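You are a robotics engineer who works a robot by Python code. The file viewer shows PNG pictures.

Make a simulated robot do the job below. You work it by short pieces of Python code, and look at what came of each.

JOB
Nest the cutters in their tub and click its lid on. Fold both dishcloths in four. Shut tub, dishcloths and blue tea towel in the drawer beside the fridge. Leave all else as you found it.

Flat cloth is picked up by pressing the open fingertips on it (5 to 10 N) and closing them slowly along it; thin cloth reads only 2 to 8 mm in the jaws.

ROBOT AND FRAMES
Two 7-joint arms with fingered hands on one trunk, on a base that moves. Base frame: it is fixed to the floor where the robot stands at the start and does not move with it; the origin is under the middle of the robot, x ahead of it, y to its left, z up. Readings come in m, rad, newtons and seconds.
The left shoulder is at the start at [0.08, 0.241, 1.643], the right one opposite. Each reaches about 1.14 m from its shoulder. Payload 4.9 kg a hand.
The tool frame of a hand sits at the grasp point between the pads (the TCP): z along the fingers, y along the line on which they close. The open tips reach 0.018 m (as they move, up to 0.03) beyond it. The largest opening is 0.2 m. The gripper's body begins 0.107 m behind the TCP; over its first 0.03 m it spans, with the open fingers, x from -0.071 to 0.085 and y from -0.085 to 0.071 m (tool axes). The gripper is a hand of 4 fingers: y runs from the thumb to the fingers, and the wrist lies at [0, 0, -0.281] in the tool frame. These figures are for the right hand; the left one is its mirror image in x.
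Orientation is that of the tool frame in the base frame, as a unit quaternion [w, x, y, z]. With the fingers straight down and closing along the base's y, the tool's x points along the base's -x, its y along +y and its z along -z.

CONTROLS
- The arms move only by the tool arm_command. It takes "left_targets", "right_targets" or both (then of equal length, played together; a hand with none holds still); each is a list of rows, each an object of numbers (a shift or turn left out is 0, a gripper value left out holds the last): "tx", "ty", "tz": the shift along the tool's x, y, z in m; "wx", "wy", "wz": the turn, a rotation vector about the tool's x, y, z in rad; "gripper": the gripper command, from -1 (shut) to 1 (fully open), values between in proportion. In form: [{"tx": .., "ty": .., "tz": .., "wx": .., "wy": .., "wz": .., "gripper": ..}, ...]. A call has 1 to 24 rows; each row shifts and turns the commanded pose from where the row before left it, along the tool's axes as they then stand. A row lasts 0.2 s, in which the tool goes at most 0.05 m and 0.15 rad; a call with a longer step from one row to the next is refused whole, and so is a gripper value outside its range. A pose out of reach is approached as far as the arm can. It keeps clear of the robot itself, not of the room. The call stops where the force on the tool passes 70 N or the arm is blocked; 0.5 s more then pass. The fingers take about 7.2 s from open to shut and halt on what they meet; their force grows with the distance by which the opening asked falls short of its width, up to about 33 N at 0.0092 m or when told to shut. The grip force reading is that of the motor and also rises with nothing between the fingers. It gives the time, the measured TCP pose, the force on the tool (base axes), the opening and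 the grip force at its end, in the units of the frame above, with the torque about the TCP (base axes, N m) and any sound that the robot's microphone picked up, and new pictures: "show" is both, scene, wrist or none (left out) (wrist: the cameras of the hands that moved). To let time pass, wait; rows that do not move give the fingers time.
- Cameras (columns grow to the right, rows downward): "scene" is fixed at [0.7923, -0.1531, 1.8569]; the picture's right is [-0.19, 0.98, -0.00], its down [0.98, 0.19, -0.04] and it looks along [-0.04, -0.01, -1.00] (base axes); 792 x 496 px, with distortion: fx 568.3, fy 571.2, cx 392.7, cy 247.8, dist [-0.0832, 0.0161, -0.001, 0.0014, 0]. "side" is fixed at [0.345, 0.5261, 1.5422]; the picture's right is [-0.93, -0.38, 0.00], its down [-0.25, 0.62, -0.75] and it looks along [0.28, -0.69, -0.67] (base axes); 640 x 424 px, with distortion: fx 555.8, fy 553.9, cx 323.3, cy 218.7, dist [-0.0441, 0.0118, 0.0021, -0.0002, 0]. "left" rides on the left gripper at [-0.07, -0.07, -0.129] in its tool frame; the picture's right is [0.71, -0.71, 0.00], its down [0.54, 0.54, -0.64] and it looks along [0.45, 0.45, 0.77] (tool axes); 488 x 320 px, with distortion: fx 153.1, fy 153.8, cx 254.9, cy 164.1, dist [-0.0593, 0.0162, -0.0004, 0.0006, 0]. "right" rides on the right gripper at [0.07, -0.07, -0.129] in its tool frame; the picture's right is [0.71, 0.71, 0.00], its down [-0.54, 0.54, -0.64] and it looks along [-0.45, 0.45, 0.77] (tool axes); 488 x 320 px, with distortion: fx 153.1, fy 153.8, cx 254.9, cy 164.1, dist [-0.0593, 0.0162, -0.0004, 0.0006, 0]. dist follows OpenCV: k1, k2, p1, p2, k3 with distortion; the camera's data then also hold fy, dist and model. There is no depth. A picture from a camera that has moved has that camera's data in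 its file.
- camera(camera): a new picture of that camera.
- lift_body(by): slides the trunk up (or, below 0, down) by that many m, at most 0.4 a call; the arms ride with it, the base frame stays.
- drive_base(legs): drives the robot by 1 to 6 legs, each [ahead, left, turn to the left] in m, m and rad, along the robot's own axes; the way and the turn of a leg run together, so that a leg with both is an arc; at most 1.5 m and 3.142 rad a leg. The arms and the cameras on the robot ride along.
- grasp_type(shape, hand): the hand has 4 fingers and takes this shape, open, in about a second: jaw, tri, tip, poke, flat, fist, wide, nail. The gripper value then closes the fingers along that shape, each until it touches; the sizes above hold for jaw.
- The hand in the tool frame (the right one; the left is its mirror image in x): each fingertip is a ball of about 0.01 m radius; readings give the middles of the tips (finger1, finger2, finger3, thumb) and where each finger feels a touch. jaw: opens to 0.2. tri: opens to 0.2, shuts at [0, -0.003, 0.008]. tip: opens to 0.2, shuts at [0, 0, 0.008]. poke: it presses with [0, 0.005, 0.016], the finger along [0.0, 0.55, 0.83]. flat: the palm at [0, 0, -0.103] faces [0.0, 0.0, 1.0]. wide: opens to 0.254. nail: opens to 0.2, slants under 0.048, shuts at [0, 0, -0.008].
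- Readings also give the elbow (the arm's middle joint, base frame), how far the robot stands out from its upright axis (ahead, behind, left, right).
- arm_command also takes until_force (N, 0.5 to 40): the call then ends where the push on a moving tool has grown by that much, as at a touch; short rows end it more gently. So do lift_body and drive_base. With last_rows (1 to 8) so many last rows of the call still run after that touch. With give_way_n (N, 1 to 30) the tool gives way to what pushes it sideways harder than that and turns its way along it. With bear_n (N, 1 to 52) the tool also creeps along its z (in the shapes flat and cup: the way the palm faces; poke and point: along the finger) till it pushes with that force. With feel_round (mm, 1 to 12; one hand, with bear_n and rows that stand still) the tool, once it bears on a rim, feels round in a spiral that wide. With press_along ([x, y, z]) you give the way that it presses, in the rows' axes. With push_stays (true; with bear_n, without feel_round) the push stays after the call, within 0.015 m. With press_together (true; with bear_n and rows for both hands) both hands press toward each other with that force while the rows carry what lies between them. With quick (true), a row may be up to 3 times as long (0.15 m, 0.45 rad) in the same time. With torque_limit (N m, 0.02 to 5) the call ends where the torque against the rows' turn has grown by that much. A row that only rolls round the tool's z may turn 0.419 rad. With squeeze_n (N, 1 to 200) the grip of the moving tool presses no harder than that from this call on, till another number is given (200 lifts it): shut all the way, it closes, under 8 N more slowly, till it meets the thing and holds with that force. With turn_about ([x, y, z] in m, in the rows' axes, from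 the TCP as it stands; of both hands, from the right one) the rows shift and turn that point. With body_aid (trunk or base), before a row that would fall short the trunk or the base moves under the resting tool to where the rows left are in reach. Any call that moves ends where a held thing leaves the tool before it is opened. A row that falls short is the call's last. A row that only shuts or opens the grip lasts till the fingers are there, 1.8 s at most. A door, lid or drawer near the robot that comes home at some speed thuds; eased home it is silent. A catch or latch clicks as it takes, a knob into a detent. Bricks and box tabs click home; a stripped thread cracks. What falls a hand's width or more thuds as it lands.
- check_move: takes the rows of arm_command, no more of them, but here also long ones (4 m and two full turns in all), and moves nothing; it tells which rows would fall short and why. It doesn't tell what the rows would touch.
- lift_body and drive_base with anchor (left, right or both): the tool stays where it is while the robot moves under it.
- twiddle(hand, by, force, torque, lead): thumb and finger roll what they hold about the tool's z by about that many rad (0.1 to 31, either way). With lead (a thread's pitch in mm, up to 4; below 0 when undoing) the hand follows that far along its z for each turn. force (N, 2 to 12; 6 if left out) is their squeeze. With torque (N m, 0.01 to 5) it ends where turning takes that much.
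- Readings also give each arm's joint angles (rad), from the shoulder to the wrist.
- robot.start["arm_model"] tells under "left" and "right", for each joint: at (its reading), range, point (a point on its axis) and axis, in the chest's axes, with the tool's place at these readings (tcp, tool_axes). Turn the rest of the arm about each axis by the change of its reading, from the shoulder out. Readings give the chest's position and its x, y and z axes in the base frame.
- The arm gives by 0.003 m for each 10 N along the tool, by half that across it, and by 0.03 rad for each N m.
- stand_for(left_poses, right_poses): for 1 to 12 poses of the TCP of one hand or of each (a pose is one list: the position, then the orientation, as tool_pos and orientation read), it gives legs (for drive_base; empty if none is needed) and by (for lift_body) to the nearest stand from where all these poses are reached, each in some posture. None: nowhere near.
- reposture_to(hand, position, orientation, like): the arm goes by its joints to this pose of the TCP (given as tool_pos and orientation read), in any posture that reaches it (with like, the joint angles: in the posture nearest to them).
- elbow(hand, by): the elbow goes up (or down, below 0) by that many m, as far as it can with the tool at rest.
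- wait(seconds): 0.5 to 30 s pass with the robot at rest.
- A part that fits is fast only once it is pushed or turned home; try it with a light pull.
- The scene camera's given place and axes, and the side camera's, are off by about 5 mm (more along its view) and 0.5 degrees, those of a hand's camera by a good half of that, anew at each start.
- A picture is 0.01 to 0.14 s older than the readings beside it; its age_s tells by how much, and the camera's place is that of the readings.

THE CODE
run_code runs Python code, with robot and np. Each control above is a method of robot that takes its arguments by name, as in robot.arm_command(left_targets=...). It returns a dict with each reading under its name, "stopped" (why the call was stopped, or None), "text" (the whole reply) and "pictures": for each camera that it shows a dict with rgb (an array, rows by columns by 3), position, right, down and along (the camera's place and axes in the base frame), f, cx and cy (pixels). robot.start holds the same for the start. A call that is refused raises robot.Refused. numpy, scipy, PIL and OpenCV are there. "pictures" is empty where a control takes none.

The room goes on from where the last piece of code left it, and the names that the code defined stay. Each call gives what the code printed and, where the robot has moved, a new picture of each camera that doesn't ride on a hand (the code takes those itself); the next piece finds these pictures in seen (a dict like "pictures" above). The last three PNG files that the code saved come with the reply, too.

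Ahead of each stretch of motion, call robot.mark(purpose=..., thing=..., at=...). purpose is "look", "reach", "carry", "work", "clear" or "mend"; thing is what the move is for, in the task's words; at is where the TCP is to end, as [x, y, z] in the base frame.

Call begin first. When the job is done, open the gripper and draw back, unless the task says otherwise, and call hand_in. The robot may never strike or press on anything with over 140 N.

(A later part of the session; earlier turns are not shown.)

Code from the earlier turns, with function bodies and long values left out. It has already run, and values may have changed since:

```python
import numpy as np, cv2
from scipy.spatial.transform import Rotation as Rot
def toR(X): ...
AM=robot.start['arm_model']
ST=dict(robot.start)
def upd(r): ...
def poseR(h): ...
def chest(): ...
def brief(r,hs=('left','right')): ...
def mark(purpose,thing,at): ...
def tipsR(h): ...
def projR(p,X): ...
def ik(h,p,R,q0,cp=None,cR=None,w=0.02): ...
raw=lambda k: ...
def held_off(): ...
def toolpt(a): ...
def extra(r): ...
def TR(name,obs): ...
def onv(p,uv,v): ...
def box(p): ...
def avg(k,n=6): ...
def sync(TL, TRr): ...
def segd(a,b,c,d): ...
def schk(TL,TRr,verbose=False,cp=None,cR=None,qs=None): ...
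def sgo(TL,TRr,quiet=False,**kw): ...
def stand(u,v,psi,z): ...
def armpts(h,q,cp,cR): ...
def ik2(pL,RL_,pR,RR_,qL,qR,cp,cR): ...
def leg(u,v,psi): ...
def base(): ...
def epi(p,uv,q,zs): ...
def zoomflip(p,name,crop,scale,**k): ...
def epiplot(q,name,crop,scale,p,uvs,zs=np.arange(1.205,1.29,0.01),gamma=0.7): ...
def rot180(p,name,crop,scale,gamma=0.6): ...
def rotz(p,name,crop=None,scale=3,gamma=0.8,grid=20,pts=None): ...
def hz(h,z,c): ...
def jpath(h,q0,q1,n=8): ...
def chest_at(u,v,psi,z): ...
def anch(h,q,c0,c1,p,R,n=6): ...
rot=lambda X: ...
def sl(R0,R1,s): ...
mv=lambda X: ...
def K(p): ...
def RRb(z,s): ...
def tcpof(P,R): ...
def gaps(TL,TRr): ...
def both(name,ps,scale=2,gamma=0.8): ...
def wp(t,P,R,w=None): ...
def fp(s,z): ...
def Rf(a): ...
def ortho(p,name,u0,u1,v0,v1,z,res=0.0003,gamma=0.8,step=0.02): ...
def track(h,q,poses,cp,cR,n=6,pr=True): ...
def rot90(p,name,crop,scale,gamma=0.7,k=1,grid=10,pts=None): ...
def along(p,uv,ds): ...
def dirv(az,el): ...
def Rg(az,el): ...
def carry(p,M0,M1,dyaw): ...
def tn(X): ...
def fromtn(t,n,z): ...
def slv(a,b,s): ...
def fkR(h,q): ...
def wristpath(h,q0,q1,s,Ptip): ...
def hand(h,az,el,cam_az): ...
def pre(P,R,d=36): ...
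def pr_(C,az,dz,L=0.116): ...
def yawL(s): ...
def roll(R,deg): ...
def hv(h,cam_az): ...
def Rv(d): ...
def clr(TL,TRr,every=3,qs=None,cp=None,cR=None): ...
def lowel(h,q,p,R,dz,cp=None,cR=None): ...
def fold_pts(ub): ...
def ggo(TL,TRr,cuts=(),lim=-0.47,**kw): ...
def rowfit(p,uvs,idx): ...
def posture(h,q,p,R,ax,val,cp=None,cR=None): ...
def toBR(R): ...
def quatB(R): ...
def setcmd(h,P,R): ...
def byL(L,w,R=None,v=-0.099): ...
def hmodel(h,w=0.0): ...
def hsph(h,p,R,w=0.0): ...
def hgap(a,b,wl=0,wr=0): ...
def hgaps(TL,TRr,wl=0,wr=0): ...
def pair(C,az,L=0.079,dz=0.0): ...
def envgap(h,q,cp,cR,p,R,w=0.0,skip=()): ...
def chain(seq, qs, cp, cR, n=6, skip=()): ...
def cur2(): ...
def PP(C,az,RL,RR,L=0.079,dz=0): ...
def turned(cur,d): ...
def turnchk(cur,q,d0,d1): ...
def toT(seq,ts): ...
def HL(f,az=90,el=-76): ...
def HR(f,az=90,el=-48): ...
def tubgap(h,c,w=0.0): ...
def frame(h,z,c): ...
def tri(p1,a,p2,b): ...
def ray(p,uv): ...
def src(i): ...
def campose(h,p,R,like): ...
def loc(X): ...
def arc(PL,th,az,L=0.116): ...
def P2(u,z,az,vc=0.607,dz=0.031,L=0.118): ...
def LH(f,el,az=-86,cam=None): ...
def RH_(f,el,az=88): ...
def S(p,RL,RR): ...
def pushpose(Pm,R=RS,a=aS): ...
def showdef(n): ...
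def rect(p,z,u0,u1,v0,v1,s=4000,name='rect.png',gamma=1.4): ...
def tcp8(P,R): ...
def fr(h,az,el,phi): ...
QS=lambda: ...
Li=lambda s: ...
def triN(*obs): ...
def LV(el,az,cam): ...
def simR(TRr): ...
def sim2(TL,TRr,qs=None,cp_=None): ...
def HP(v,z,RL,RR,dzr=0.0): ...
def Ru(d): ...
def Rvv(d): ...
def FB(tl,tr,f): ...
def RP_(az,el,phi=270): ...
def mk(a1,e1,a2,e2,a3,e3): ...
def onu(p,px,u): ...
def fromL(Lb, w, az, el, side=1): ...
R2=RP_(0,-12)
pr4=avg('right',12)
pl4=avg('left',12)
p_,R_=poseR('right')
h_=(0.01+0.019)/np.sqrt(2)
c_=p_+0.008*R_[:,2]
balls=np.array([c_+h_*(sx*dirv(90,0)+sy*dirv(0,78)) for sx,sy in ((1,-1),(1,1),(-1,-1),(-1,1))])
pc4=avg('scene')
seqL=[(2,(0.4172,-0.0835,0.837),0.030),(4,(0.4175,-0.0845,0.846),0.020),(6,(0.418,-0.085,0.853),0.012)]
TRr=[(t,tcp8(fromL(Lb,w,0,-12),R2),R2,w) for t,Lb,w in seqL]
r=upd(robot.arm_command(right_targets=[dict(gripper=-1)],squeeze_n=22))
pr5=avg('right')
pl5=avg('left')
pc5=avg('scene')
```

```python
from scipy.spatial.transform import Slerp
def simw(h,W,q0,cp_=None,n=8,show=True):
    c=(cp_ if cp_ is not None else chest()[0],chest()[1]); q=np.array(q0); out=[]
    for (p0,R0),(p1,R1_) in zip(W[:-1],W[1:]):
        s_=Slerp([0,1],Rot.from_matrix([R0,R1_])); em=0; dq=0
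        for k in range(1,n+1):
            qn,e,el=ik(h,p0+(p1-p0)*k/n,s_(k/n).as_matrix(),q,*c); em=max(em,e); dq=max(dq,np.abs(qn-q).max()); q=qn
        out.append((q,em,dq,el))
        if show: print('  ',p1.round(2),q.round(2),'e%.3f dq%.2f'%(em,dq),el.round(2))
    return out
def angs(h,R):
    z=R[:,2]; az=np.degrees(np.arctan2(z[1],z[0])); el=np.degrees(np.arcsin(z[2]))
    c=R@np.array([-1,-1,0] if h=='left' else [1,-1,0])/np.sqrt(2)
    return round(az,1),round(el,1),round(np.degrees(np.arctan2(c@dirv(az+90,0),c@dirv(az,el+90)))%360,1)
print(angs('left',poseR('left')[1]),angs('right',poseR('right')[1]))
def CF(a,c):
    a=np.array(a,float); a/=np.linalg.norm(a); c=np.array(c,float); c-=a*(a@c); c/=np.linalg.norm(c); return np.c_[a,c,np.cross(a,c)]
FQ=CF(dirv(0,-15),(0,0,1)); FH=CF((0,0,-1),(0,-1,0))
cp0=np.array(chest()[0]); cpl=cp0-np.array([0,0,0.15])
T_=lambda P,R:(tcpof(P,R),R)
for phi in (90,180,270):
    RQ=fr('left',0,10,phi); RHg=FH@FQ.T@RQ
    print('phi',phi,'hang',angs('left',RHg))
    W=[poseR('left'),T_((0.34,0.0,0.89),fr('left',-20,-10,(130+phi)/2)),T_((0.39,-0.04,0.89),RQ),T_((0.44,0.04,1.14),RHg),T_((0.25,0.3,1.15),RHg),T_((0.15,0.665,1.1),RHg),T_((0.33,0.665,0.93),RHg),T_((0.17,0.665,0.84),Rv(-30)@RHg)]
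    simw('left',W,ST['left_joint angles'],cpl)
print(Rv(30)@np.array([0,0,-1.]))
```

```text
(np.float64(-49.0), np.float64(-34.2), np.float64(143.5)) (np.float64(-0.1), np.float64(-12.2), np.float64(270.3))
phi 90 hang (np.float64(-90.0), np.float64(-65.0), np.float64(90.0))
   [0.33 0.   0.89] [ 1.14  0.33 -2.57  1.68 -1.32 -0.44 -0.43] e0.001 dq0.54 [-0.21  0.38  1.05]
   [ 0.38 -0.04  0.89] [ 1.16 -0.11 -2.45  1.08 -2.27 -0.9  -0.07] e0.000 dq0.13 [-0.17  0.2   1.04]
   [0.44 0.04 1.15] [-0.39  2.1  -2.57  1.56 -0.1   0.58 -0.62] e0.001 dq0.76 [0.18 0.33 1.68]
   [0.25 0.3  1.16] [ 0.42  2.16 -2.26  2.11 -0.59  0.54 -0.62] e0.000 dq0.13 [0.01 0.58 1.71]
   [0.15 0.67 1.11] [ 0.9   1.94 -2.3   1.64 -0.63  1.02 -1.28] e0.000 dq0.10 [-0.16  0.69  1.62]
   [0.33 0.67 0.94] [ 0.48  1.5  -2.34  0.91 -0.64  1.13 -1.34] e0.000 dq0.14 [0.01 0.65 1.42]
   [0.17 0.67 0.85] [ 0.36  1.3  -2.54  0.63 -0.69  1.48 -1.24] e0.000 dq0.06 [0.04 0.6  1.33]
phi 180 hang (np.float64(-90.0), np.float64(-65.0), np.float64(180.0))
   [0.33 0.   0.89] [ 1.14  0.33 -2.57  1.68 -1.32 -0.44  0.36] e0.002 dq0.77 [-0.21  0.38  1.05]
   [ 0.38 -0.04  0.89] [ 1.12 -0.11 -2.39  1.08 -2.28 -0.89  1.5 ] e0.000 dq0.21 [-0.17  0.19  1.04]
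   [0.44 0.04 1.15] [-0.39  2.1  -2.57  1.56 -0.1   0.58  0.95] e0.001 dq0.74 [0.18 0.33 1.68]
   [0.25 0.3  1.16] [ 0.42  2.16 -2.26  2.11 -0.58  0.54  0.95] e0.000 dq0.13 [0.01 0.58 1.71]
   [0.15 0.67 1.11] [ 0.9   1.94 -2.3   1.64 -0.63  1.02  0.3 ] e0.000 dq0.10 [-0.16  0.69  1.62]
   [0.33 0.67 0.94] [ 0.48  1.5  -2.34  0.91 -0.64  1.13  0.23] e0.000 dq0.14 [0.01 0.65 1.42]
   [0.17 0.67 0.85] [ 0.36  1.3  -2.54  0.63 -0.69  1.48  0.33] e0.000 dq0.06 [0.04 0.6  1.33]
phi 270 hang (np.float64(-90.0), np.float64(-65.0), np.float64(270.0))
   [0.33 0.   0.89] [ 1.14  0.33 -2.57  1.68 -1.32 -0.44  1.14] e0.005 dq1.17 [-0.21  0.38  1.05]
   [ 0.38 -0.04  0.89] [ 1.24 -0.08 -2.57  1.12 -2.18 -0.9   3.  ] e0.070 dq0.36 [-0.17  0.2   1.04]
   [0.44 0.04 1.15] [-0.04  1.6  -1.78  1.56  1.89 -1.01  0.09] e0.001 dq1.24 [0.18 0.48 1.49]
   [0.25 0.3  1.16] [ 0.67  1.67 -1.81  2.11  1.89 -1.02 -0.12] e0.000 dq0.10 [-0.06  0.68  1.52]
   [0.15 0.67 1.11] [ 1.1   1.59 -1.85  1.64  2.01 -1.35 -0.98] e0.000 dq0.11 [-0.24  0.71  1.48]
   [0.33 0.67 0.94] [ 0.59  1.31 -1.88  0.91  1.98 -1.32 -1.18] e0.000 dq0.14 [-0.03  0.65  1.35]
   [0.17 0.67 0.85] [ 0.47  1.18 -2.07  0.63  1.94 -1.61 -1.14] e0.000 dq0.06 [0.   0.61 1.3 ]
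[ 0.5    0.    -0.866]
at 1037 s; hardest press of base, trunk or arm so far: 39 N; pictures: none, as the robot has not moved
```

```python
rng=np.random.default_rng(0)
def posts(h,p,R,cp_,n=40,tol=0.01):
    lim=np.array(AM[h]['range']); out=[]
    for i in range(n):
        q0=lim[:,0]+(lim[:,1]-lim[:,0])*rng.uniform(0.15,0.85,7)
        q,e,el=ik(h,p,R,q0,cp_,chest()[1],w=0.002)
        if e<tol: out.append((q,el))
    out.sort(key=lambda x:(x[0][1]>0,x[0][5]>0,x[1][2]))
    return out
def showp(o,m=8):
    last=None
    for q,el in o:
        if last is None or np.abs(q-last).max()>0.45: print('   ',q.round(2),el.round(2)); last=q
for nm,P,R,c in [('Q',(0.39,-0.04,0.89),fr('left',0,5,90),cpl),('flat',(0.41,0.01,0.87),fr('left',-30,-15,90),cp0),('hang',(0.44,0.04,1.14),fr('left',-90,-60,90),cp0),('hang low trunk',(0.44,0.04,1.14),fr('left',-90,-60,90),cpl),('drawer',(0.15,0.665,1.1),fr('left',-90,-60,90),cpl),('drawer2',(0.33,0.665,0.93),fr('left',-90,-60,90),cpl)]:
    print(nm); showp(posts('left',tcpof(P,R),R,c))
```

```text
Q
    [ 0.65 -0.13 -1.87  1.19 -2.22 -0.76 -0.18] [-0.2   0.19  1.04]
    [ 1.19 -1.03 -0.61  1.19  1.57 -1.13  1.01] [-0.11 -0.08  1.22]
    [ 0.72 -0.1  -1.98  1.19  0.97  0.78  2.94] [-0.19  0.2   1.04]
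    [ 0.58 -0.37 -1.41  1.19  0.28  0.61 -2.97] [-0.23  0.11  1.06]
    [ 0.76 -0.65 -1.11  1.19 -0.59  0.66 -2.45] [-0.23  0.01  1.11]
    [ 0.94 -0.84 -0.9   1.19 -1.1   0.84 -2.22] [-0.19 -0.05  1.16]
    [-1.32  0.05 -0.08  1.19 -1.99 -0.87 -0.26] [-0.17  0.22  1.04]
    [-0.41  0.09 -1.1   1.19 -1.85 -0.95 -0.3 ] [-0.15  0.24  1.04]
    [-0.27  0.47 -1.84  1.19 -1.27 -1.35 -0.29] [-0.02  0.29  1.08]
    [-1.51  0.05  0.13  1.19  1.14  0.86  2.88] [-0.17  0.22  1.04]
    [-0.24  0.15 -1.36  1.19  1.39  1.01  2.82] [-0.13  0.26  1.04]
flat
    [ 1.16 -0.44 -1.25  1.    1.36 -0.76  1.7 ] [-0.14  0.1   1.22]
    [ 1.68 -0.87 -0.6   1.    0.52 -1.23  1.3 ] [0.01 0.04 1.32]
    [ 1.13 -0.12 -1.84  1.   -1.12  0.43 -1.52] [-0.16  0.21  1.19]
    [ 1.09 -0.33 -1.4   1.   -1.59  0.65 -1.43] [-0.16  0.14  1.21]
    [-0.88  0.05 -0.04  1.    2.42 -0.33  1.43] [-0.16  0.25  1.19]
    [-0.14  0.07 -0.86  1.    2.62 -0.3   1.3 ] [-0.15  0.26  1.19]
    [ 0.22  0.34 -1.76  1.   -2.25 -0.37  0.38] [-0.09  0.34  1.21]
    [-1.44  0.88  2.57  1.    0.5  -1.24  1.28] [0.02 0.05 1.32]
    [-0.87  0.05 -0.05  1.   -0.72  0.33 -1.72] [-0.16  0.25  1.19]
    [-0.42  0.05 -0.54  1.   -0.62  0.32 -1.78] [-0.15  0.26  1.19]
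    [-1.51  0.06  0.66  1.   -0.85  0.36 -1.64] [-0.16  0.24  1.19]
    [-0.35  0.05 -0.62  1.   -0.6   0.31 -1.79] [-0.15  0.26  1.19]
    [ 0.16  0.12 -1.28  1.   -0.22  0.28 -2.05] [-0.14  0.28  1.19]
    [ 0.18  0.39 -1.83  1.    1.08  0.42 -2.86] [-0.07  0.36  1.22]
hang
    [ 1.67 -1.05 -1.65  1.43 -0.59 -1.84  1.87] [ 0.07 -0.    1.41]
    [ 1.66 -1.15 -1.53  1.43  2.42  1.77 -1.36] [ 0.08 -0.02  1.45]
    [-0.72  0.54 -0.03  1.43  0.56 -1.85  2.68] [0.05 0.24 1.27]
    [-1.05  0.58  0.46  1.43  0.3  -1.93  2.5 ] [0.04 0.17 1.28]
    [-1.33  0.73  0.97  1.43 -0.06 -1.96  2.24] [0.04 0.09 1.31]
    [-0.1   0.8  -1.11  1.43  1.14 -1.48  3.  ] [0.09 0.4  1.33]
    [-1.43  0.87  1.24  1.43 -0.31 -1.93  2.05] [0.05 0.04 1.35]
    [-1.42  1.41  1.93  1.43 -1.06 -1.55  1.6 ] [ 0.12 -0.02  1.55]
    [-1.18  1.76  2.47  1.43 -1.53 -1.11  1.47] [0.18 0.05 1.68]
    [-0.56  0.55 -0.28  1.43 -2.46  1.8  -0.39] [0.05 0.27 1.27]
    [-0.18  0.71 -0.92  1.43 -2.12  1.58 -0.19] [0.08 0.37 1.31]
    [-0.01  1.01 -1.43  1.43 -1.76  1.25 -0.07] [0.12 0.45 1.4 ]
    [-1.48  1.18  1.65  1.43  2.38  1.75 -1.39] [ 0.08 -0.02  1.46]
    [-0.01  1.19 -1.67  1.43 -1.55  1.05 -0.05] [0.15 0.47 1.46]
    [-0.31  1.76 -2.47  1.43 -0.3   0.48 -0.64] [0.22 0.38 1.68]
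    [-1.12  1.8   2.57  1.43  1.53  1.03 -1.67] [0.18 0.07 1.7 ]
hang low trunk
    [-0.54  0.71 -0.29  1.57  0.8  -2.01  2.96] [0.1  0.28 1.17]
    [-1.49  1.25  1.42  1.57 -0.8  -2.01  1.83] [ 0.09 -0.03  1.35]
    [-0.08  1.78 -2.02  1.57  2.27 -0.75  3.  ] [0.18 0.46 1.56]
    [-1.4   1.81  2.05  1.57 -1.43 -1.46  1.57] [ 0.12 -0.02  1.57]
    [-0.54  0.71 -0.29  1.57 -2.35  2.01 -0.19] [0.1  0.28 1.17]
    [-0.16  0.9  -0.93  1.57 -1.94  1.7   0.02] [0.13 0.4  1.22]
    [-1.49  1.25  1.42  1.57  2.35  2.01 -1.31] [ 0.09 -0.03  1.35]
    [ 0.01  1.28 -1.45  1.57 -1.54  1.27  0.09] [0.16 0.49 1.36]
    [-0.15  1.9  -2.2   1.57 -0.6   0.65 -0.31] [0.18 0.43 1.61]
    [-1.12  2.09  2.57  1.57  1.32  1.06 -1.55] [0.15 0.09 1.67]
drawer
    [ 1.06  0.98 -1.19  1.56  1.5  -2.01  2.23] [-0.22  0.65  1.25]
    [-0.4   1.37  1.65  1.56 -1.5  -2.01  0.54] [0.2  0.4  1.39]
    [ 1.09  1.54 -1.83  1.56  2.07 -1.42  2.11] [-0.24  0.71  1.46]
    [ 1.06  0.98 -1.19  1.56 -1.65  2.01 -0.91] [-0.22  0.65  1.25]
    [-0.4   1.37  1.65  1.56  1.64  2.01 -2.6 ] [0.2  0.4  1.39]
    [ 1.11  1.47 -1.75  1.56 -1.15  1.49 -1.  ] [-0.25  0.71  1.43]
    [-0.16  1.92  2.34  1.56  1.03  1.38 -2.46] [0.16 0.48 1.61]
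drawer2
    [ 0.16  0.83  0.01  0.78  0.38 -1.97  1.65] [0.04 0.52 1.21]
    [-0.02  0.86  0.48  0.78 -0.02 -1.99  1.5 ] [0.07 0.49 1.22]
    [ 0.49  0.96 -0.97  0.78  1.21 -1.74  1.89] [-0.02  0.59  1.25]
    [-0.17  0.97  0.99  0.78 -0.51 -1.95  1.32] [0.11 0.46 1.25]
    [ 0.52  1.01 -1.12  0.78  1.34 -1.68  1.9 ] [-0.02  0.6   1.26]
    [ 0.28  0.84 -0.3   0.78 -2.49  1.92 -1.39] [0.02 0.54 1.21]
    [-0.11  0.91  0.75  0.78  2.86  1.98 -1.74] [0.09 0.47 1.23]
    [ 0.47  0.94 -0.89  0.78 -2.    1.76 -1.27] [-0.01  0.59  1.24]
    [ 0.56  1.11 -1.43  0.78 -1.51  1.56 -1.23] [-0.02  0.62  1.29]
    [-0.23  1.12  1.43  0.78  2.19  1.83 -1.96] [0.14 0.46 1.29]
    [ 0.56  1.12 -1.44  0.78 -1.5   1.56 -1.23] [-0.02  0.63  1.29]
    [-0.24  1.17  1.56  0.78  2.05  1.78 -1.99] [0.15 0.46 1.31]
    [ 0.55  1.28 -1.86  0.78 -1.07  1.39 -1.28] [-0.01  0.64  1.35]
at 1037 s; hardest press of base, trunk or arm so far: 39 N; pictures: none, as the robot has not moved
```

```python
print(ST['right_joint angles'], chest()[0], toR(chest()[0]))
for nm,P,R,c in [('Q',(0.40,-0.05,1.0),fr('right',10,-45,270),cpl),('hang',(0.44,-0.075,1.14),fr('right',90,-75,180),cp0),('hang low trunk',(0.44,-0.075,1.14),fr('right',90,-75,180),cpl),('mid',(0.28,0.25,1.17),fr('right',90,-70,180),cpl),('drawer',(0.15,0.55,1.1),fr('right',90,-75,180),cpl),('drawer2',(0.33,0.55,0.93),fr('right',90,-75,180),cpl),('drawer3',(0.18,0.55,0.84),Rv(-25)@fr('right',90,-75,180),cpl)]:
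    print(nm); showp(posts('right',tcpof(P,R),R,c))
```

```text
[-0.925, -0.621, 0.155, 1.407, -1.457, -1.253, -0.038] [-0.1378 -0.0018  1.6314] [-0.1356  0.0244  1.6314]
Q
hang
    [-0.99 -0.45  1.42  2.29  0.79 -2.01 -1.72] [ 0.11 -0.31  1.23]
    [-1.16 -0.95  1.27  2.29  1.07 -1.56 -1.38] [ 0.18 -0.47  1.36]
    [-0.99 -0.45  1.42  2.29 -2.36  2.01  1.42] [ 0.11 -0.31  1.23]
    [-1.25 -1.15  1.2   2.29 -2.    1.36  1.86] [ 0.22 -0.5   1.44]
    [ 1.87  1.22 -1.97  2.29  1.16 -1.29 -1.25] [ 0.23 -0.51  1.46]
    [-0.25  1.65  2.22  2.29 -1.16 -1.3   2.42] [0.38 0.19 1.65]
    [ 1.52  1.77 -2.31  2.29  1.25 -0.63 -0.95] [ 0.36 -0.46  1.69]
    [-0.11  1.81  2.35  2.29 -1.21 -1.1   2.33] [0.41 0.15 1.71]
    [ 1.26  1.98 -2.57  2.29  1.12 -0.31 -0.67] [ 0.42 -0.36  1.78]
    [-0.57  1.06  1.91  2.29  2.28  1.92 -0.35] [0.24 0.21 1.4 ]
    [ 1.7   1.53 -2.13  2.29 -1.91  0.94  2.04] [ 0.3  -0.5   1.59]
hang low trunk
    [-1.35 -0.82  1.78  2.42  1.28 -2.01 -1.27] [ 0.23 -0.42  1.18]
    [-1.31 -1.08  1.63  2.42 -1.76  1.73  1.95] [ 0.24 -0.48  1.27]
    [ 1.84  1.27 -1.61  2.42  1.44 -1.53 -1.16] [ 0.25 -0.51  1.35]
    [-0.44  1.57  1.75  2.42 -1.39 -1.71  2.55] [0.32 0.24 1.48]
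    [ 1.8   1.59 -1.76  2.42  1.53 -1.19 -1.13] [ 0.27 -0.52  1.48]
    [ 1.62  2.08 -2.06  2.42  1.72 -0.63 -1.17] [ 0.31 -0.44  1.68]
    [ 1.79  0.81 -1.36  2.42 -1.86  2.01  1.88] [ 0.23 -0.42  1.18]
    [-0.47  1.29  1.61  2.42  1.86  2.01 -0.51] [0.3  0.23 1.36]
    [ 1.8   1.58 -1.75  2.42 -1.61  1.2   2.01] [ 0.27 -0.52  1.48]
    [-0.39  1.76  1.84  2.42  1.69  1.51 -0.62] [0.33 0.23 1.56]
    [ 1.74  1.82 -1.88  2.42 -1.54  0.94  2.01] [ 0.29 -0.5   1.58]
    [-0.34  1.92  1.94  2.42  1.64  1.33 -0.64] [0.34 0.2  1.62]
    [ 1.57  2.16 -2.13  2.42 -1.37  0.53  1.94] [ 0.31 -0.42  1.71]
    [-0.2   2.16  2.13  2.42  1.57  1.04 -0.65] [0.35 0.13 1.71]
mid
    [ 0.8   0.78 -1.29  2.49  1.02 -2.01 -0.41] [ 0.39 -0.14  1.17]
    [-1.45  1.19  1.52  2.49 -1.02 -2.01 -2.6 ] [-0.1   0.26  1.32]
    [ 0.86  1.6  -1.7   2.49  1.25 -1.2  -0.05] [ 0.51 -0.19  1.49]
    [ 0.75  2.04 -1.93  2.49  1.26 -0.75  0.13] [ 0.47 -0.14  1.67]
    [ 0.85  0.97 -1.41  2.49 -2.04  1.83  2.84] [ 0.44 -0.17  1.23]
    [-1.38  1.88  1.84  2.49  1.91  1.34  0.22] [-0.08  0.28  1.61]
drawer
    [ 1.5  -1.15 -1.73  1.75 -0.96 -1.64 -1.74] [-0.17  0.22  1.31]
    [ 1.5  -1.15 -1.73  1.75  2.18  1.64  1.41] [-0.17  0.22  1.31]
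    [-0.38  0.65 -0.59  1.75  0.39 -2.01 -0.6 ] [0.21 0.14 1.15]
    [-1.32  0.69  0.71  1.75 -0.39 -2.01 -1.28] [-0.02  0.17  1.16]
    [-0.12  0.83 -1.01  1.75  0.69 -1.87 -0.36] [0.29 0.13 1.2 ]
    [ 0.04  1.25 -1.5   1.75  1.09 -1.5  -0.06] [0.4  0.14 1.34]
    [-1.61  1.63  1.85  1.75 -1.33 -1.17 -1.95] [-0.18  0.25  1.5 ]
    [-0.02  1.67 -1.89  1.75  1.41 -1.06  0.09] [0.4  0.17 1.52]
    [-0.38  0.65 -0.58  1.75 -2.75  2.01  2.54] [0.2  0.14 1.15]
    [-1.36  0.71  0.77  1.75  2.71  1.99  1.83] [-0.03  0.17  1.16]
    [-0.13  0.82 -0.99  1.75 -2.47  1.88  2.77] [0.29 0.13 1.19]
    [-1.66  1.35  1.59  1.75  2.02  1.46  1.3 ] [-0.19  0.23  1.38]
    [-1.47  1.92  2.18  1.75  1.57  0.83  1.14] [-0.12  0.26  1.61]
drawer2
    [ 1.87 -1.06 -1.57  1.41 -0.83 -1.38 -1.92] [-0.02  0.26  1.26]
    [ 1.87 -1.06 -1.57  1.41  2.31  1.38  1.22] [-0.02  0.26  1.26]
    [-0.38  0.52 -0.22  1.4   0.2  -1.66 -1.1 ] [0.19 0.1  1.11]
    [-0.71  0.52  0.26  1.4  -0.   -1.68 -1.27] [0.14 0.12 1.11]
    [-0.31  0.53 -0.34  1.4   0.25 -1.65 -1.06] [0.21 0.09 1.12]
    [-0.92  0.57  0.6   1.4  -0.16 -1.67 -1.4 ] [0.1  0.14 1.12]
    [-0.1   0.59 -0.68  1.4   0.42 -1.61 -0.93] [0.25 0.07 1.13]
    [-0.98  0.59  0.69  1.4  -0.21 -1.66 -1.44] [0.08 0.15 1.13]
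    [-0.08  0.6  -0.71  1.4   0.43 -1.6  -0.92] [0.26 0.07 1.13]
    [-1.14  0.71  1.01  1.4  -0.4  -1.61 -1.6 ] [0.04 0.18 1.16]
    [ 0.13  0.79 -1.17  1.4   0.7  -1.47 -0.7 ] [0.34 0.06 1.18]
    [-1.22  0.82  1.23  1.4  -0.56 -1.55 -1.72] [0.01 0.21 1.19]
    [ 0.17  0.85 -1.28  1.4   0.78 -1.42 -0.65] [0.36 0.06 1.2 ]
    [-1.26  1.19  1.73  1.4  -0.96 -1.27 -2.01] [-0.02  0.28  1.31]
    [ 0.05  1.53 -2.18  1.4   1.5  -0.73 -0.3 ] [0.42 0.14 1.44]
    [-0.27  0.53 -0.4   1.4  -2.86  1.65  2.1 ] [0.22 0.09 1.12]
    [-1.04  0.63  0.81  1.4   2.86  1.65  1.64] [0.07 0.16 1.14]
    [-0.01  0.64 -0.85  1.4  -2.64  1.57  2.28] [0.28 0.07 1.14]
    [-1.24  0.88  1.32  1.4   2.51  1.51  1.37] [0.   0.22 1.21]
    [ 0.18  0.89 -1.33  1.4  -2.33  1.39  2.52] [0.37 0.06 1.21]
    [-1.27  1.14  1.67  1.4   2.23  1.31  1.16] [-0.02  0.27  1.29]
    [-1.13  1.51  2.14  1.4   1.84  0.93  0.95] [0.02 0.32 1.43]
    [-0.16  1.74 -2.57  1.4  -1.22  0.42  2.76] [0.37 0.2  1.52]
drawer3
    [ 1.87 -0.84 -1.67  1.22 -0.38 -1.6  -1.68] [-0.    0.21  1.19]
    [ 1.87 -0.97 -1.47  1.22  2.57  1.54  1.34] [-0.01  0.23  1.23]
    [-0.62  0.45  0.06  1.22  0.47 -1.57 -1.09] [0.14 0.09 1.1 ]
    [-0.3   0.47 -0.44  1.22  0.67 -1.49 -0.96] [0.19 0.07 1.1 ]
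    [-0.94  0.49  0.58  1.22  0.24 -1.63 -1.25] [0.09 0.12 1.1 ]
    [-0.22  0.49 -0.58  1.22  0.74 -1.46 -0.93] [0.21 0.07 1.1 ]
    [-1.03  0.53  0.74  1.22  0.16 -1.64 -1.31] [0.07 0.13 1.11]
    [ 0.04  0.65 -1.12  1.22  1.02 -1.28 -0.78] [0.28 0.06 1.14]
    [-1.21  0.67  1.15  1.22 -0.11 -1.65 -1.49] [0.03 0.16 1.14]
    [ 0.1   0.76 -1.33  1.22  1.15 -1.18 -0.72] [0.32 0.07 1.16]
    [-1.28  0.93  1.61  1.22 -0.51 -1.56 -1.77] [-0.01  0.23  1.21]
    [ 0.12  0.94 -1.63  1.22  1.4  -0.99 -0.66] [0.36 0.08 1.22]
    [-1.26  1.05  1.78  1.22 -0.68 -1.49 -1.87] [-0.01  0.25  1.25]
    [ 0.09  1.08 -1.83  1.22  1.6  -0.83 -0.64] [0.38 0.1  1.26]
    [-0.37  0.46 -0.33  1.22 -2.51  1.51  2.15] [0.18 0.08 1.1 ]
    [-0.9   0.48  0.51  1.22 -2.86  1.62  1.92] [0.1  0.11 1.1 ]
    [-0.07  0.56 -0.85  1.22 -2.28  1.39  2.29] [0.24 0.06 1.12]
    [ 0.12  0.92 -1.59  1.22 -1.77  1.01  2.48] [0.36 0.08 1.21]
    [-0.94  1.51  2.57  1.22  1.72  0.97  0.96] [0.09 0.32 1.42]
    [-0.22  1.51 -2.57  1.22 -0.21  0.38  1.87] [0.34 0.22 1.42]
at 1037 s; hardest press of base, trunk or arm so far: 39 N; pictures: none, as the robot has not moved
```

```python
pL,RL0=poseR('left')
RQr=fr('right',8,-33,338)
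TL=[(3,pL,RL0,0.018),(7,pL-0.035*RL0[:,2]+np.array([0,0,-0.008]),RL0,0.03),(12,pL-0.10*RL0[:,2]+np.array([-0.02,0,-0.02]),RL0,0.05)]
schk(TL,None,verbose=4)
TRr=[wp(4,(0.421,-0.092,0.895),fr('right',2,-17,285)),wp(9,(0.42,-0.075,0.955),fr('right',5,-26,314)),wp(15,(0.42,-0.05,1.012),RQr)]
schk(None,TRr,verbose=3)
```

```text
left 12 max step 0.019 0.0
['every row is in reach']
4  [0.41 0.03 0.89] [ 1.4 -0.2 -2.   1.2  0.8 -0.9 -2.9] 0.00 el [-0.13  0.19  1.2 ] |
8  [0.38 0.05 0.9 ] [ 1.3 -0.  -2.   1.3  0.9 -0.8 -2.7] 0.00 el [-0.17  0.25  1.19] |
12  [0.33 0.09 0.92] [ 1.3  0.2 -2.2  1.5  1.  -0.7 -2.5] 0.00 el [-0.21  0.35  1.19] |
right 15 max step 0.014 0.122
['every row is in reach']
3  [ 0.41 -0.09  0.89] [-0.9 -0.7  0.2  1.5 -1.4 -1.2 -0.3] 0.00 el [ 0.07 -0.38  1.26] |
6  [ 0.41 -0.09  0.92] [-1.  -0.8  0.2  1.7 -1.2 -1.2 -0.7] 0.00 el [ 0.08 -0.41  1.29] |
9  [ 0.41 -0.08  0.96] [-1.  -0.9  0.2  1.9 -1.1 -1.2 -1.2] 0.00 el [ 0.1  -0.44  1.31] |
12  [ 0.41 -0.06  1.  ] [-1.2 -0.9  0.3  2.1 -0.9 -1.2 -1.6] 0.00 el [ 0.14 -0.45  1.34] |
15  [ 0.41 -0.05  1.02] [-1.2 -1.   0.3  2.2 -0.8 -1.3 -1.7] 0.00 el [ 0.17 -0.46  1.35] |
at 1037 s; hardest press of base, trunk or arm so far: 39 N; pictures: scene, side
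```

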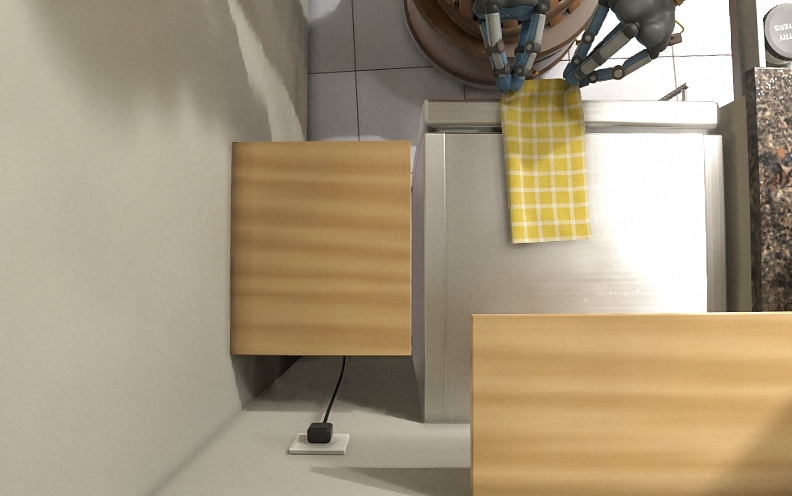

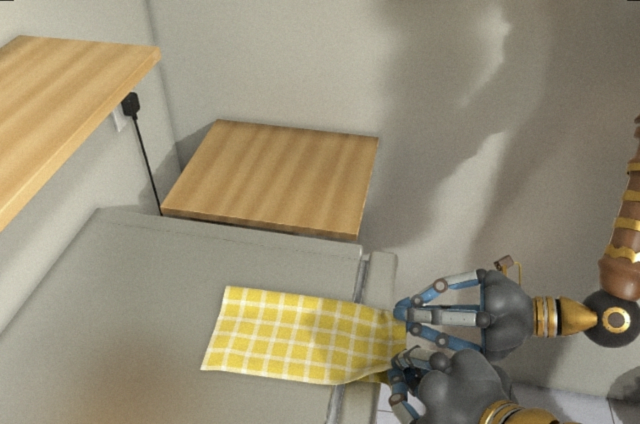

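```python
mark('clear','yellow dishcloth',TL[-1][1])
r=ggo(TL,None)
pl6=avg('left'); pr6=avg('right')
print(angs('left',poseR('left')[1]),ST['left_joint angles'])
rot90(pl6,'l.png',(170,60,340,220),5,k=2)
rot90(pr6,'r.png',(205,100,305,230),7,k=3,grid=10)
pc6=avg('scene'); rect(pc6,0.85,0.34,0.74,-0.18,0.10,s=2400,name='c.png',gamma=0.9)
```

```text
t=1040.2 stopped: None {}
  left pos [0.3338 0.0859 0.9217] F [0.5 0.8 0.7] w 0.0496 gf 0.0 elb [-0.207  0.363  1.193] {}
(np.float64(-48.9), np.float64(-34.2), np.float64(143.4)) [1.248, 0.251, -2.169, 1.534, 1.016, -0.67, -2.457]
True
at 1040 s; hardest press of base, trunk or arm so far: 39 N; pictures: scene, side, l.png, r.png, c.png
```

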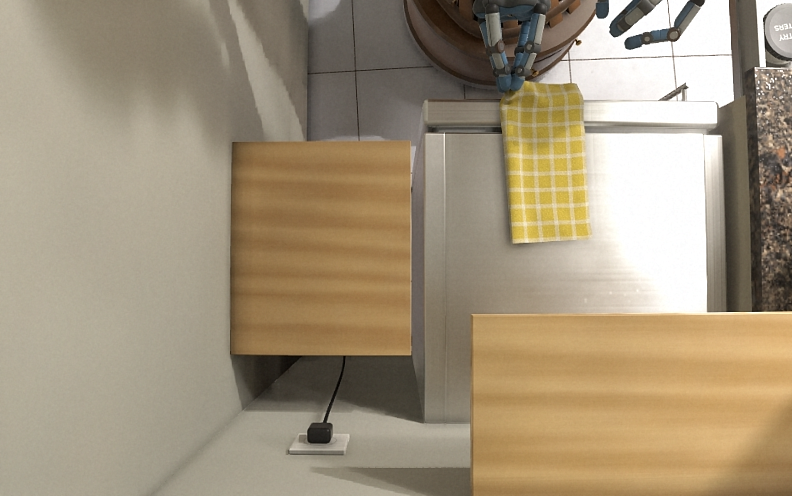

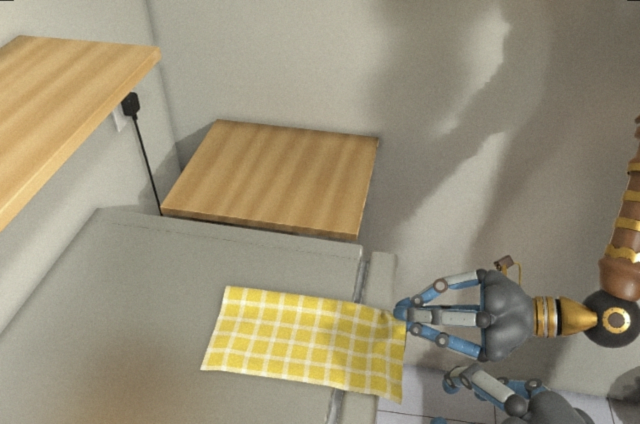

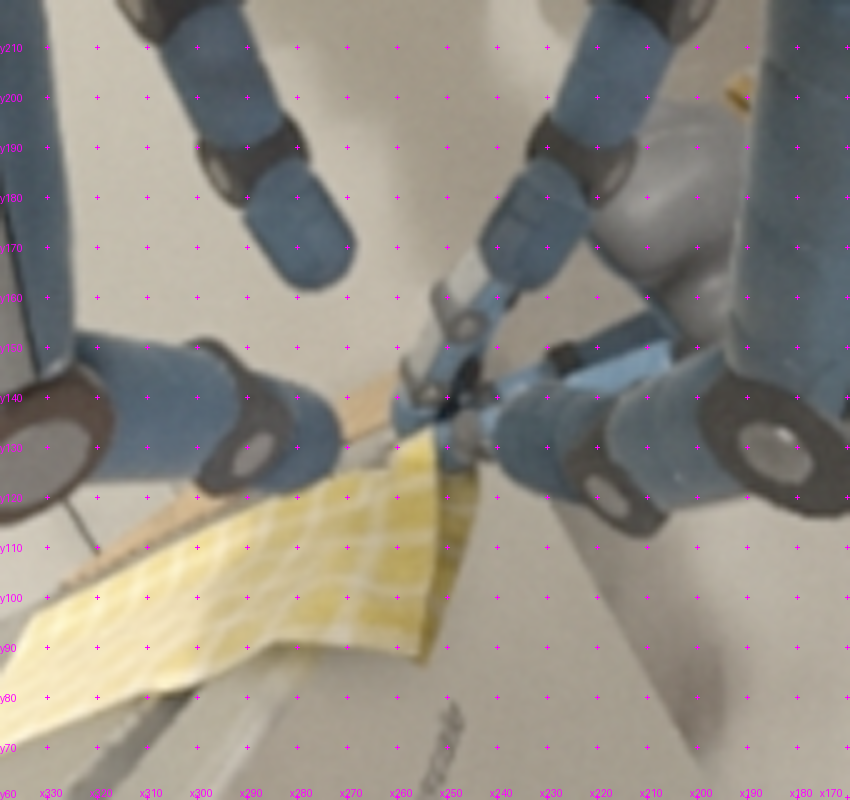

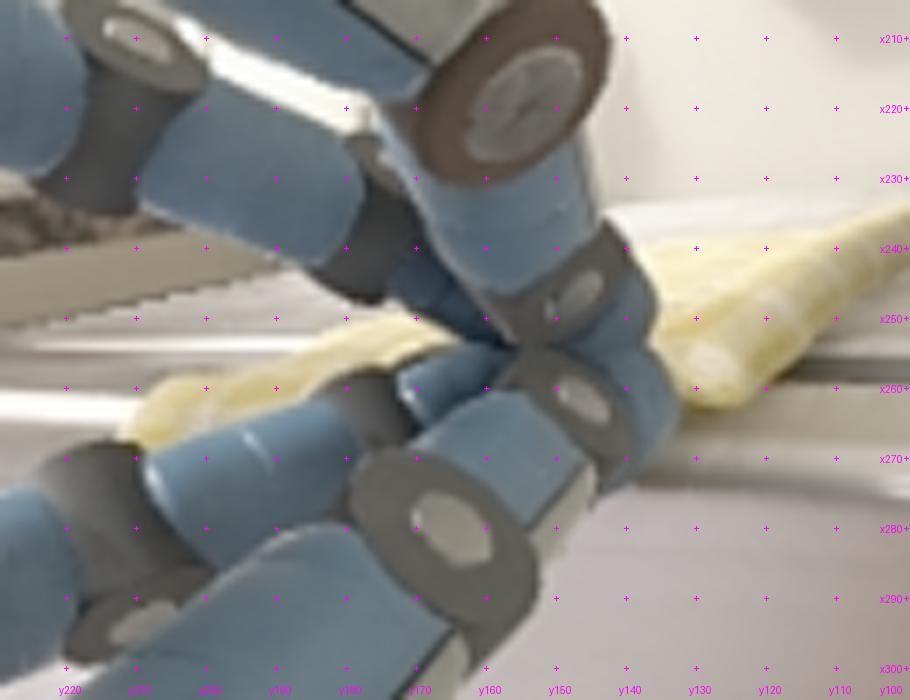

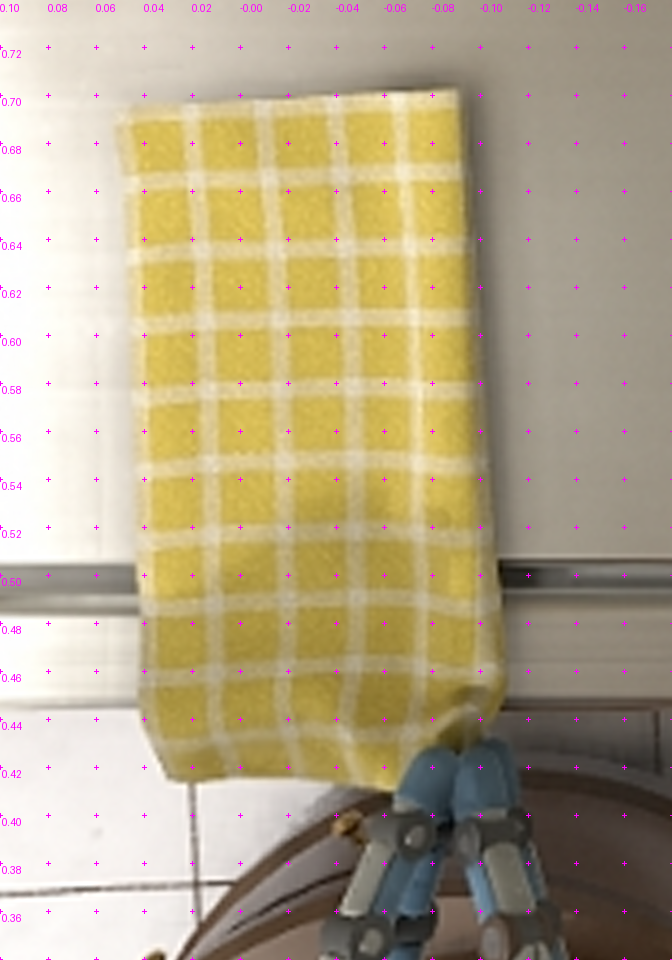

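```python
ps6=avg('side')
rot90(pl6,'l.png',(235,75,300,140),13,k=2,grid=5)
rot90(ps6,'s.png',(340,290,440,420),7,k=0,grid=10)
rot90(pc6,'c.png',(490,65,600,125),9,k=0,grid=10)
```

```text
at 1040 s; hardest press of base, trunk or arm so far: 39 N; pictures: l.png, s.png, c.png
```

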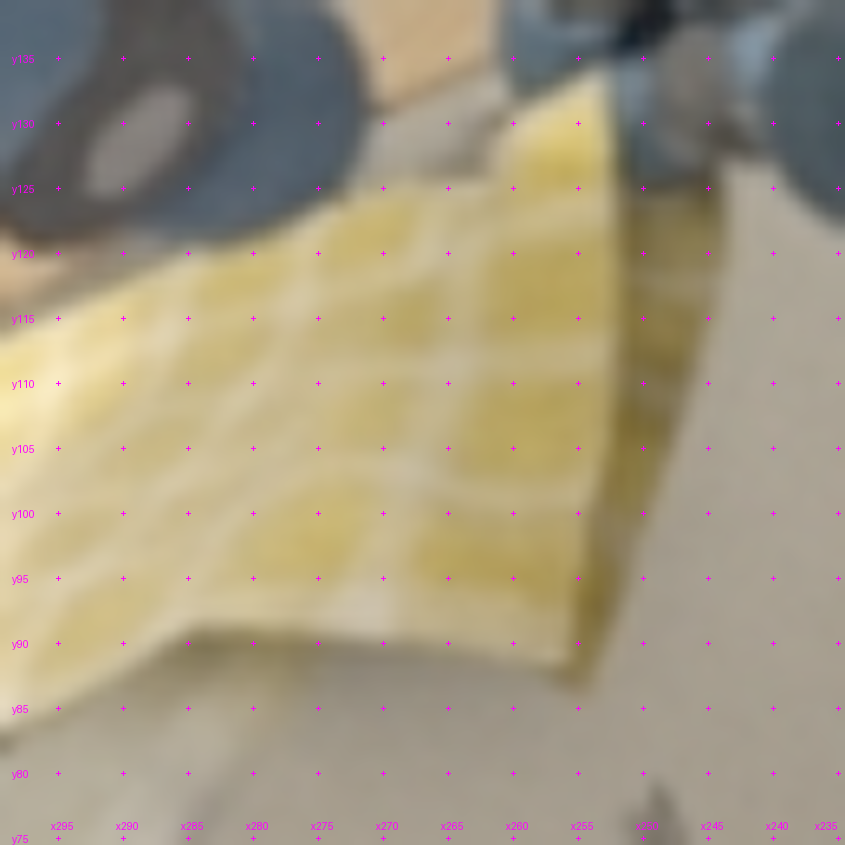

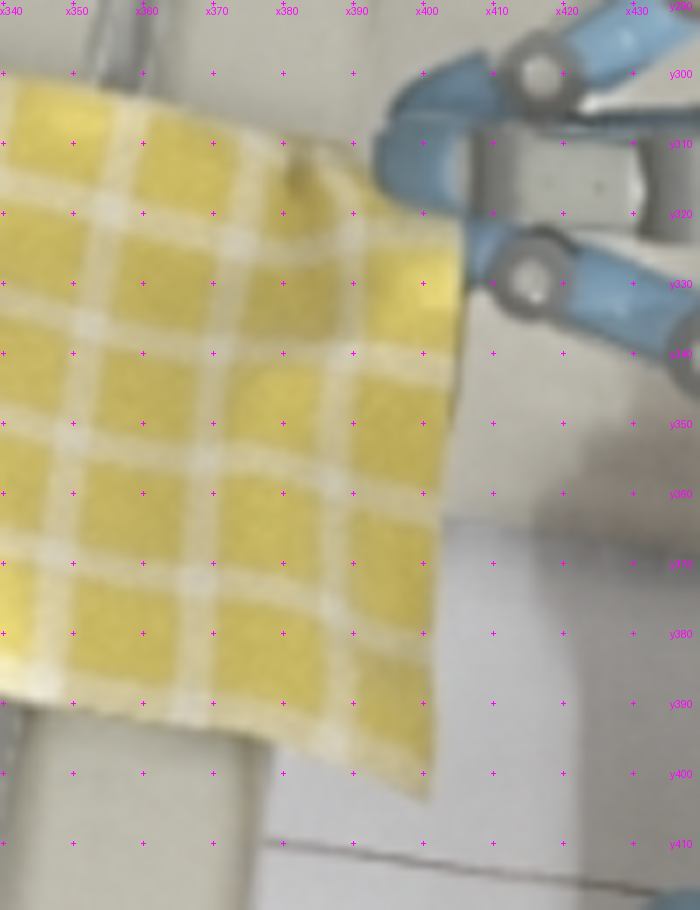

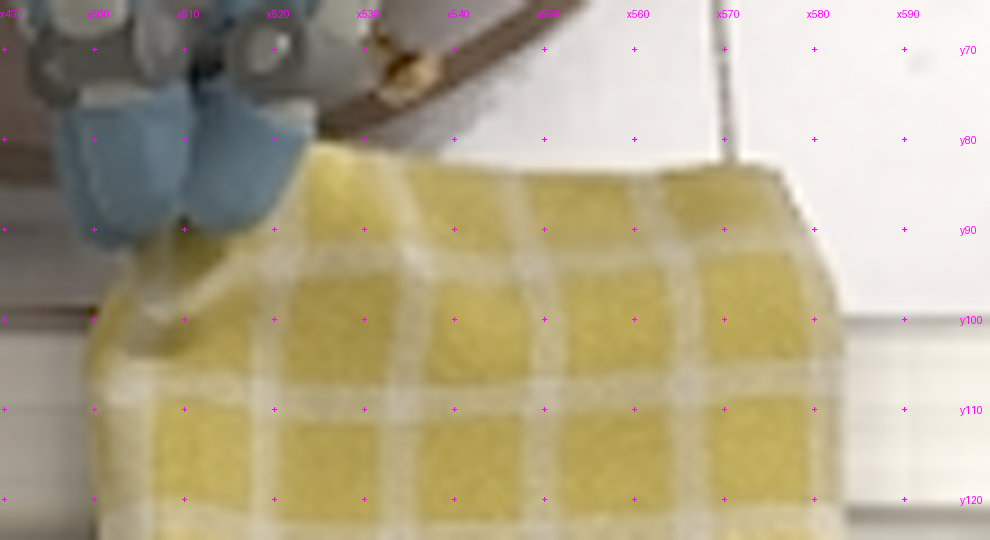

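```python
for nm,a,b,c in [('B',(255.8,88.3),(401,403.8),(575.5,83.7)),('s1',(253.8,101.5),(401.3,383),(561,83.5)),('s2',(252.3,112),(402.6,362),(546,83.5)),('s3',(252,122.5),(404.5,343),(532.5,81.5))]:
    print(nm,triN((pl6,a),(ps6,b),(pc6,c)),triN((pl6,a),(pc6,c))[0])
print('C',triN((pl6,(254.3,86.3)),(pl5,(231.5,97.8))))
for px in [(254.3,86.3),(250,99),(247,110),(244,121)]:
    print(px,[onu(pl6,px,u) for u in (0.40,0.41,0.42)])
```

```text
B (array([0.4075, 0.0358, 0.8275]), [0.0007, 0.0009, 0.0013]) [0.4076 0.0362 0.8271]
s1 (array([0.4098, 0.0066, 0.8336]), [0.001, 0.0009, 0.0011]) [0.4095 0.0073 0.8332]
s2 (array([ 0.4121, -0.0233,  0.8399]), [0.0013, 0.0019, 0.0014]) [ 0.4118 -0.022   0.839 ]
s3 (array([ 0.4127, -0.0502,  0.8505]), [0.0011, 0.0014, 0.0008]) [ 0.4125 -0.0492  0.8497]
C (array([0.4218, 0.0113, 0.8109]), [0.0002, 0.0002])
(254.3, 86.3) [array([0.4   , 0.0456, 0.8285]), array([0.41  , 0.0299, 0.8203]), array([0.42  , 0.0142, 0.8122])]
(250, 99) [array([0.4   , 0.0157, 0.8307]), array([ 0.41  , -0.0025,  0.8227]), array([ 0.42  , -0.0207,  0.8147])]
(247, 110) [array([ 0.4   , -0.0144,  0.8345]), array([ 0.41  , -0.035 ,  0.8268]), array([ 0.42  , -0.0557,  0.8191])]
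(244, 121) [array([ 0.4   , -0.0519,  0.8392]), array([ 0.41  , -0.0757,  0.8319]), array([ 0.42  , -0.0994,  0.8246])]
at 1040 s; hardest press of base, trunk or arm so far: 39 N; pictures: none, as the robot has not moved
```

```python
RQr=fr('right',8,-30,300)
TRr=[wp(4,(0.420,-0.092,0.895),fr('right',2,-16,277)),wp(9,(0.416,-0.075,0.95),fr('right',5,-24,290)),wp(14,(0.414,-0.052,0.995),RQr)]
schk(None,TRr,verbose=5)
mark('work','yellow dishcloth',TRr[-1][1])
r=ggo(None,TRr)
pl7=avg('left'); pr7=avg('right'); ps7=avg('side'); pc7=avg('scene')
print(ST['right_joint angles'])
rot90(pl7,'l.png',(190,80,400,270),4.5,k=2)
rot90(ps7,'s.png',(200,200,480,424),3.6,k=0,grid=20)
rot90(pc7,'c.png',(470,10,630,240),4.2,k=2,grid=20)
```

```text
right 14 max step 0.014 0.062
['every row is in reach']
5  [ 0.41 -0.09  0.91] [-0.9 -0.7  0.2  1.6 -1.3 -1.2 -0.4] 0.00 el [ 0.07 -0.4   1.27] |
10  [ 0.41 -0.07  0.97] [-1.  -0.9  0.2  1.9 -1.1 -1.1 -0.8] 0.00 el [ 0.08 -0.44  1.31] |
14  [ 0.4  -0.05  1.  ] [-1.1 -0.9  0.3  2.1 -0.9 -1.2 -1.1] 0.00 el [ 0.11 -0.45  1.33] |
t=1043.4 stopped: None {}
  right pos [ 0.4043 -0.0536  1.0006] F [-1.9  0.2 -0.5] w 0.0 gf 22.5 elb [ 0.105 -0.454  1.329] {}
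[-1.042, -0.922, 0.237, 2.101, -0.941, -1.162, -1.101]
at 1044 s; hardest press of base, trunk or arm so far: 39 N; pictures: scene, side, l.png, s.png, c.png
```

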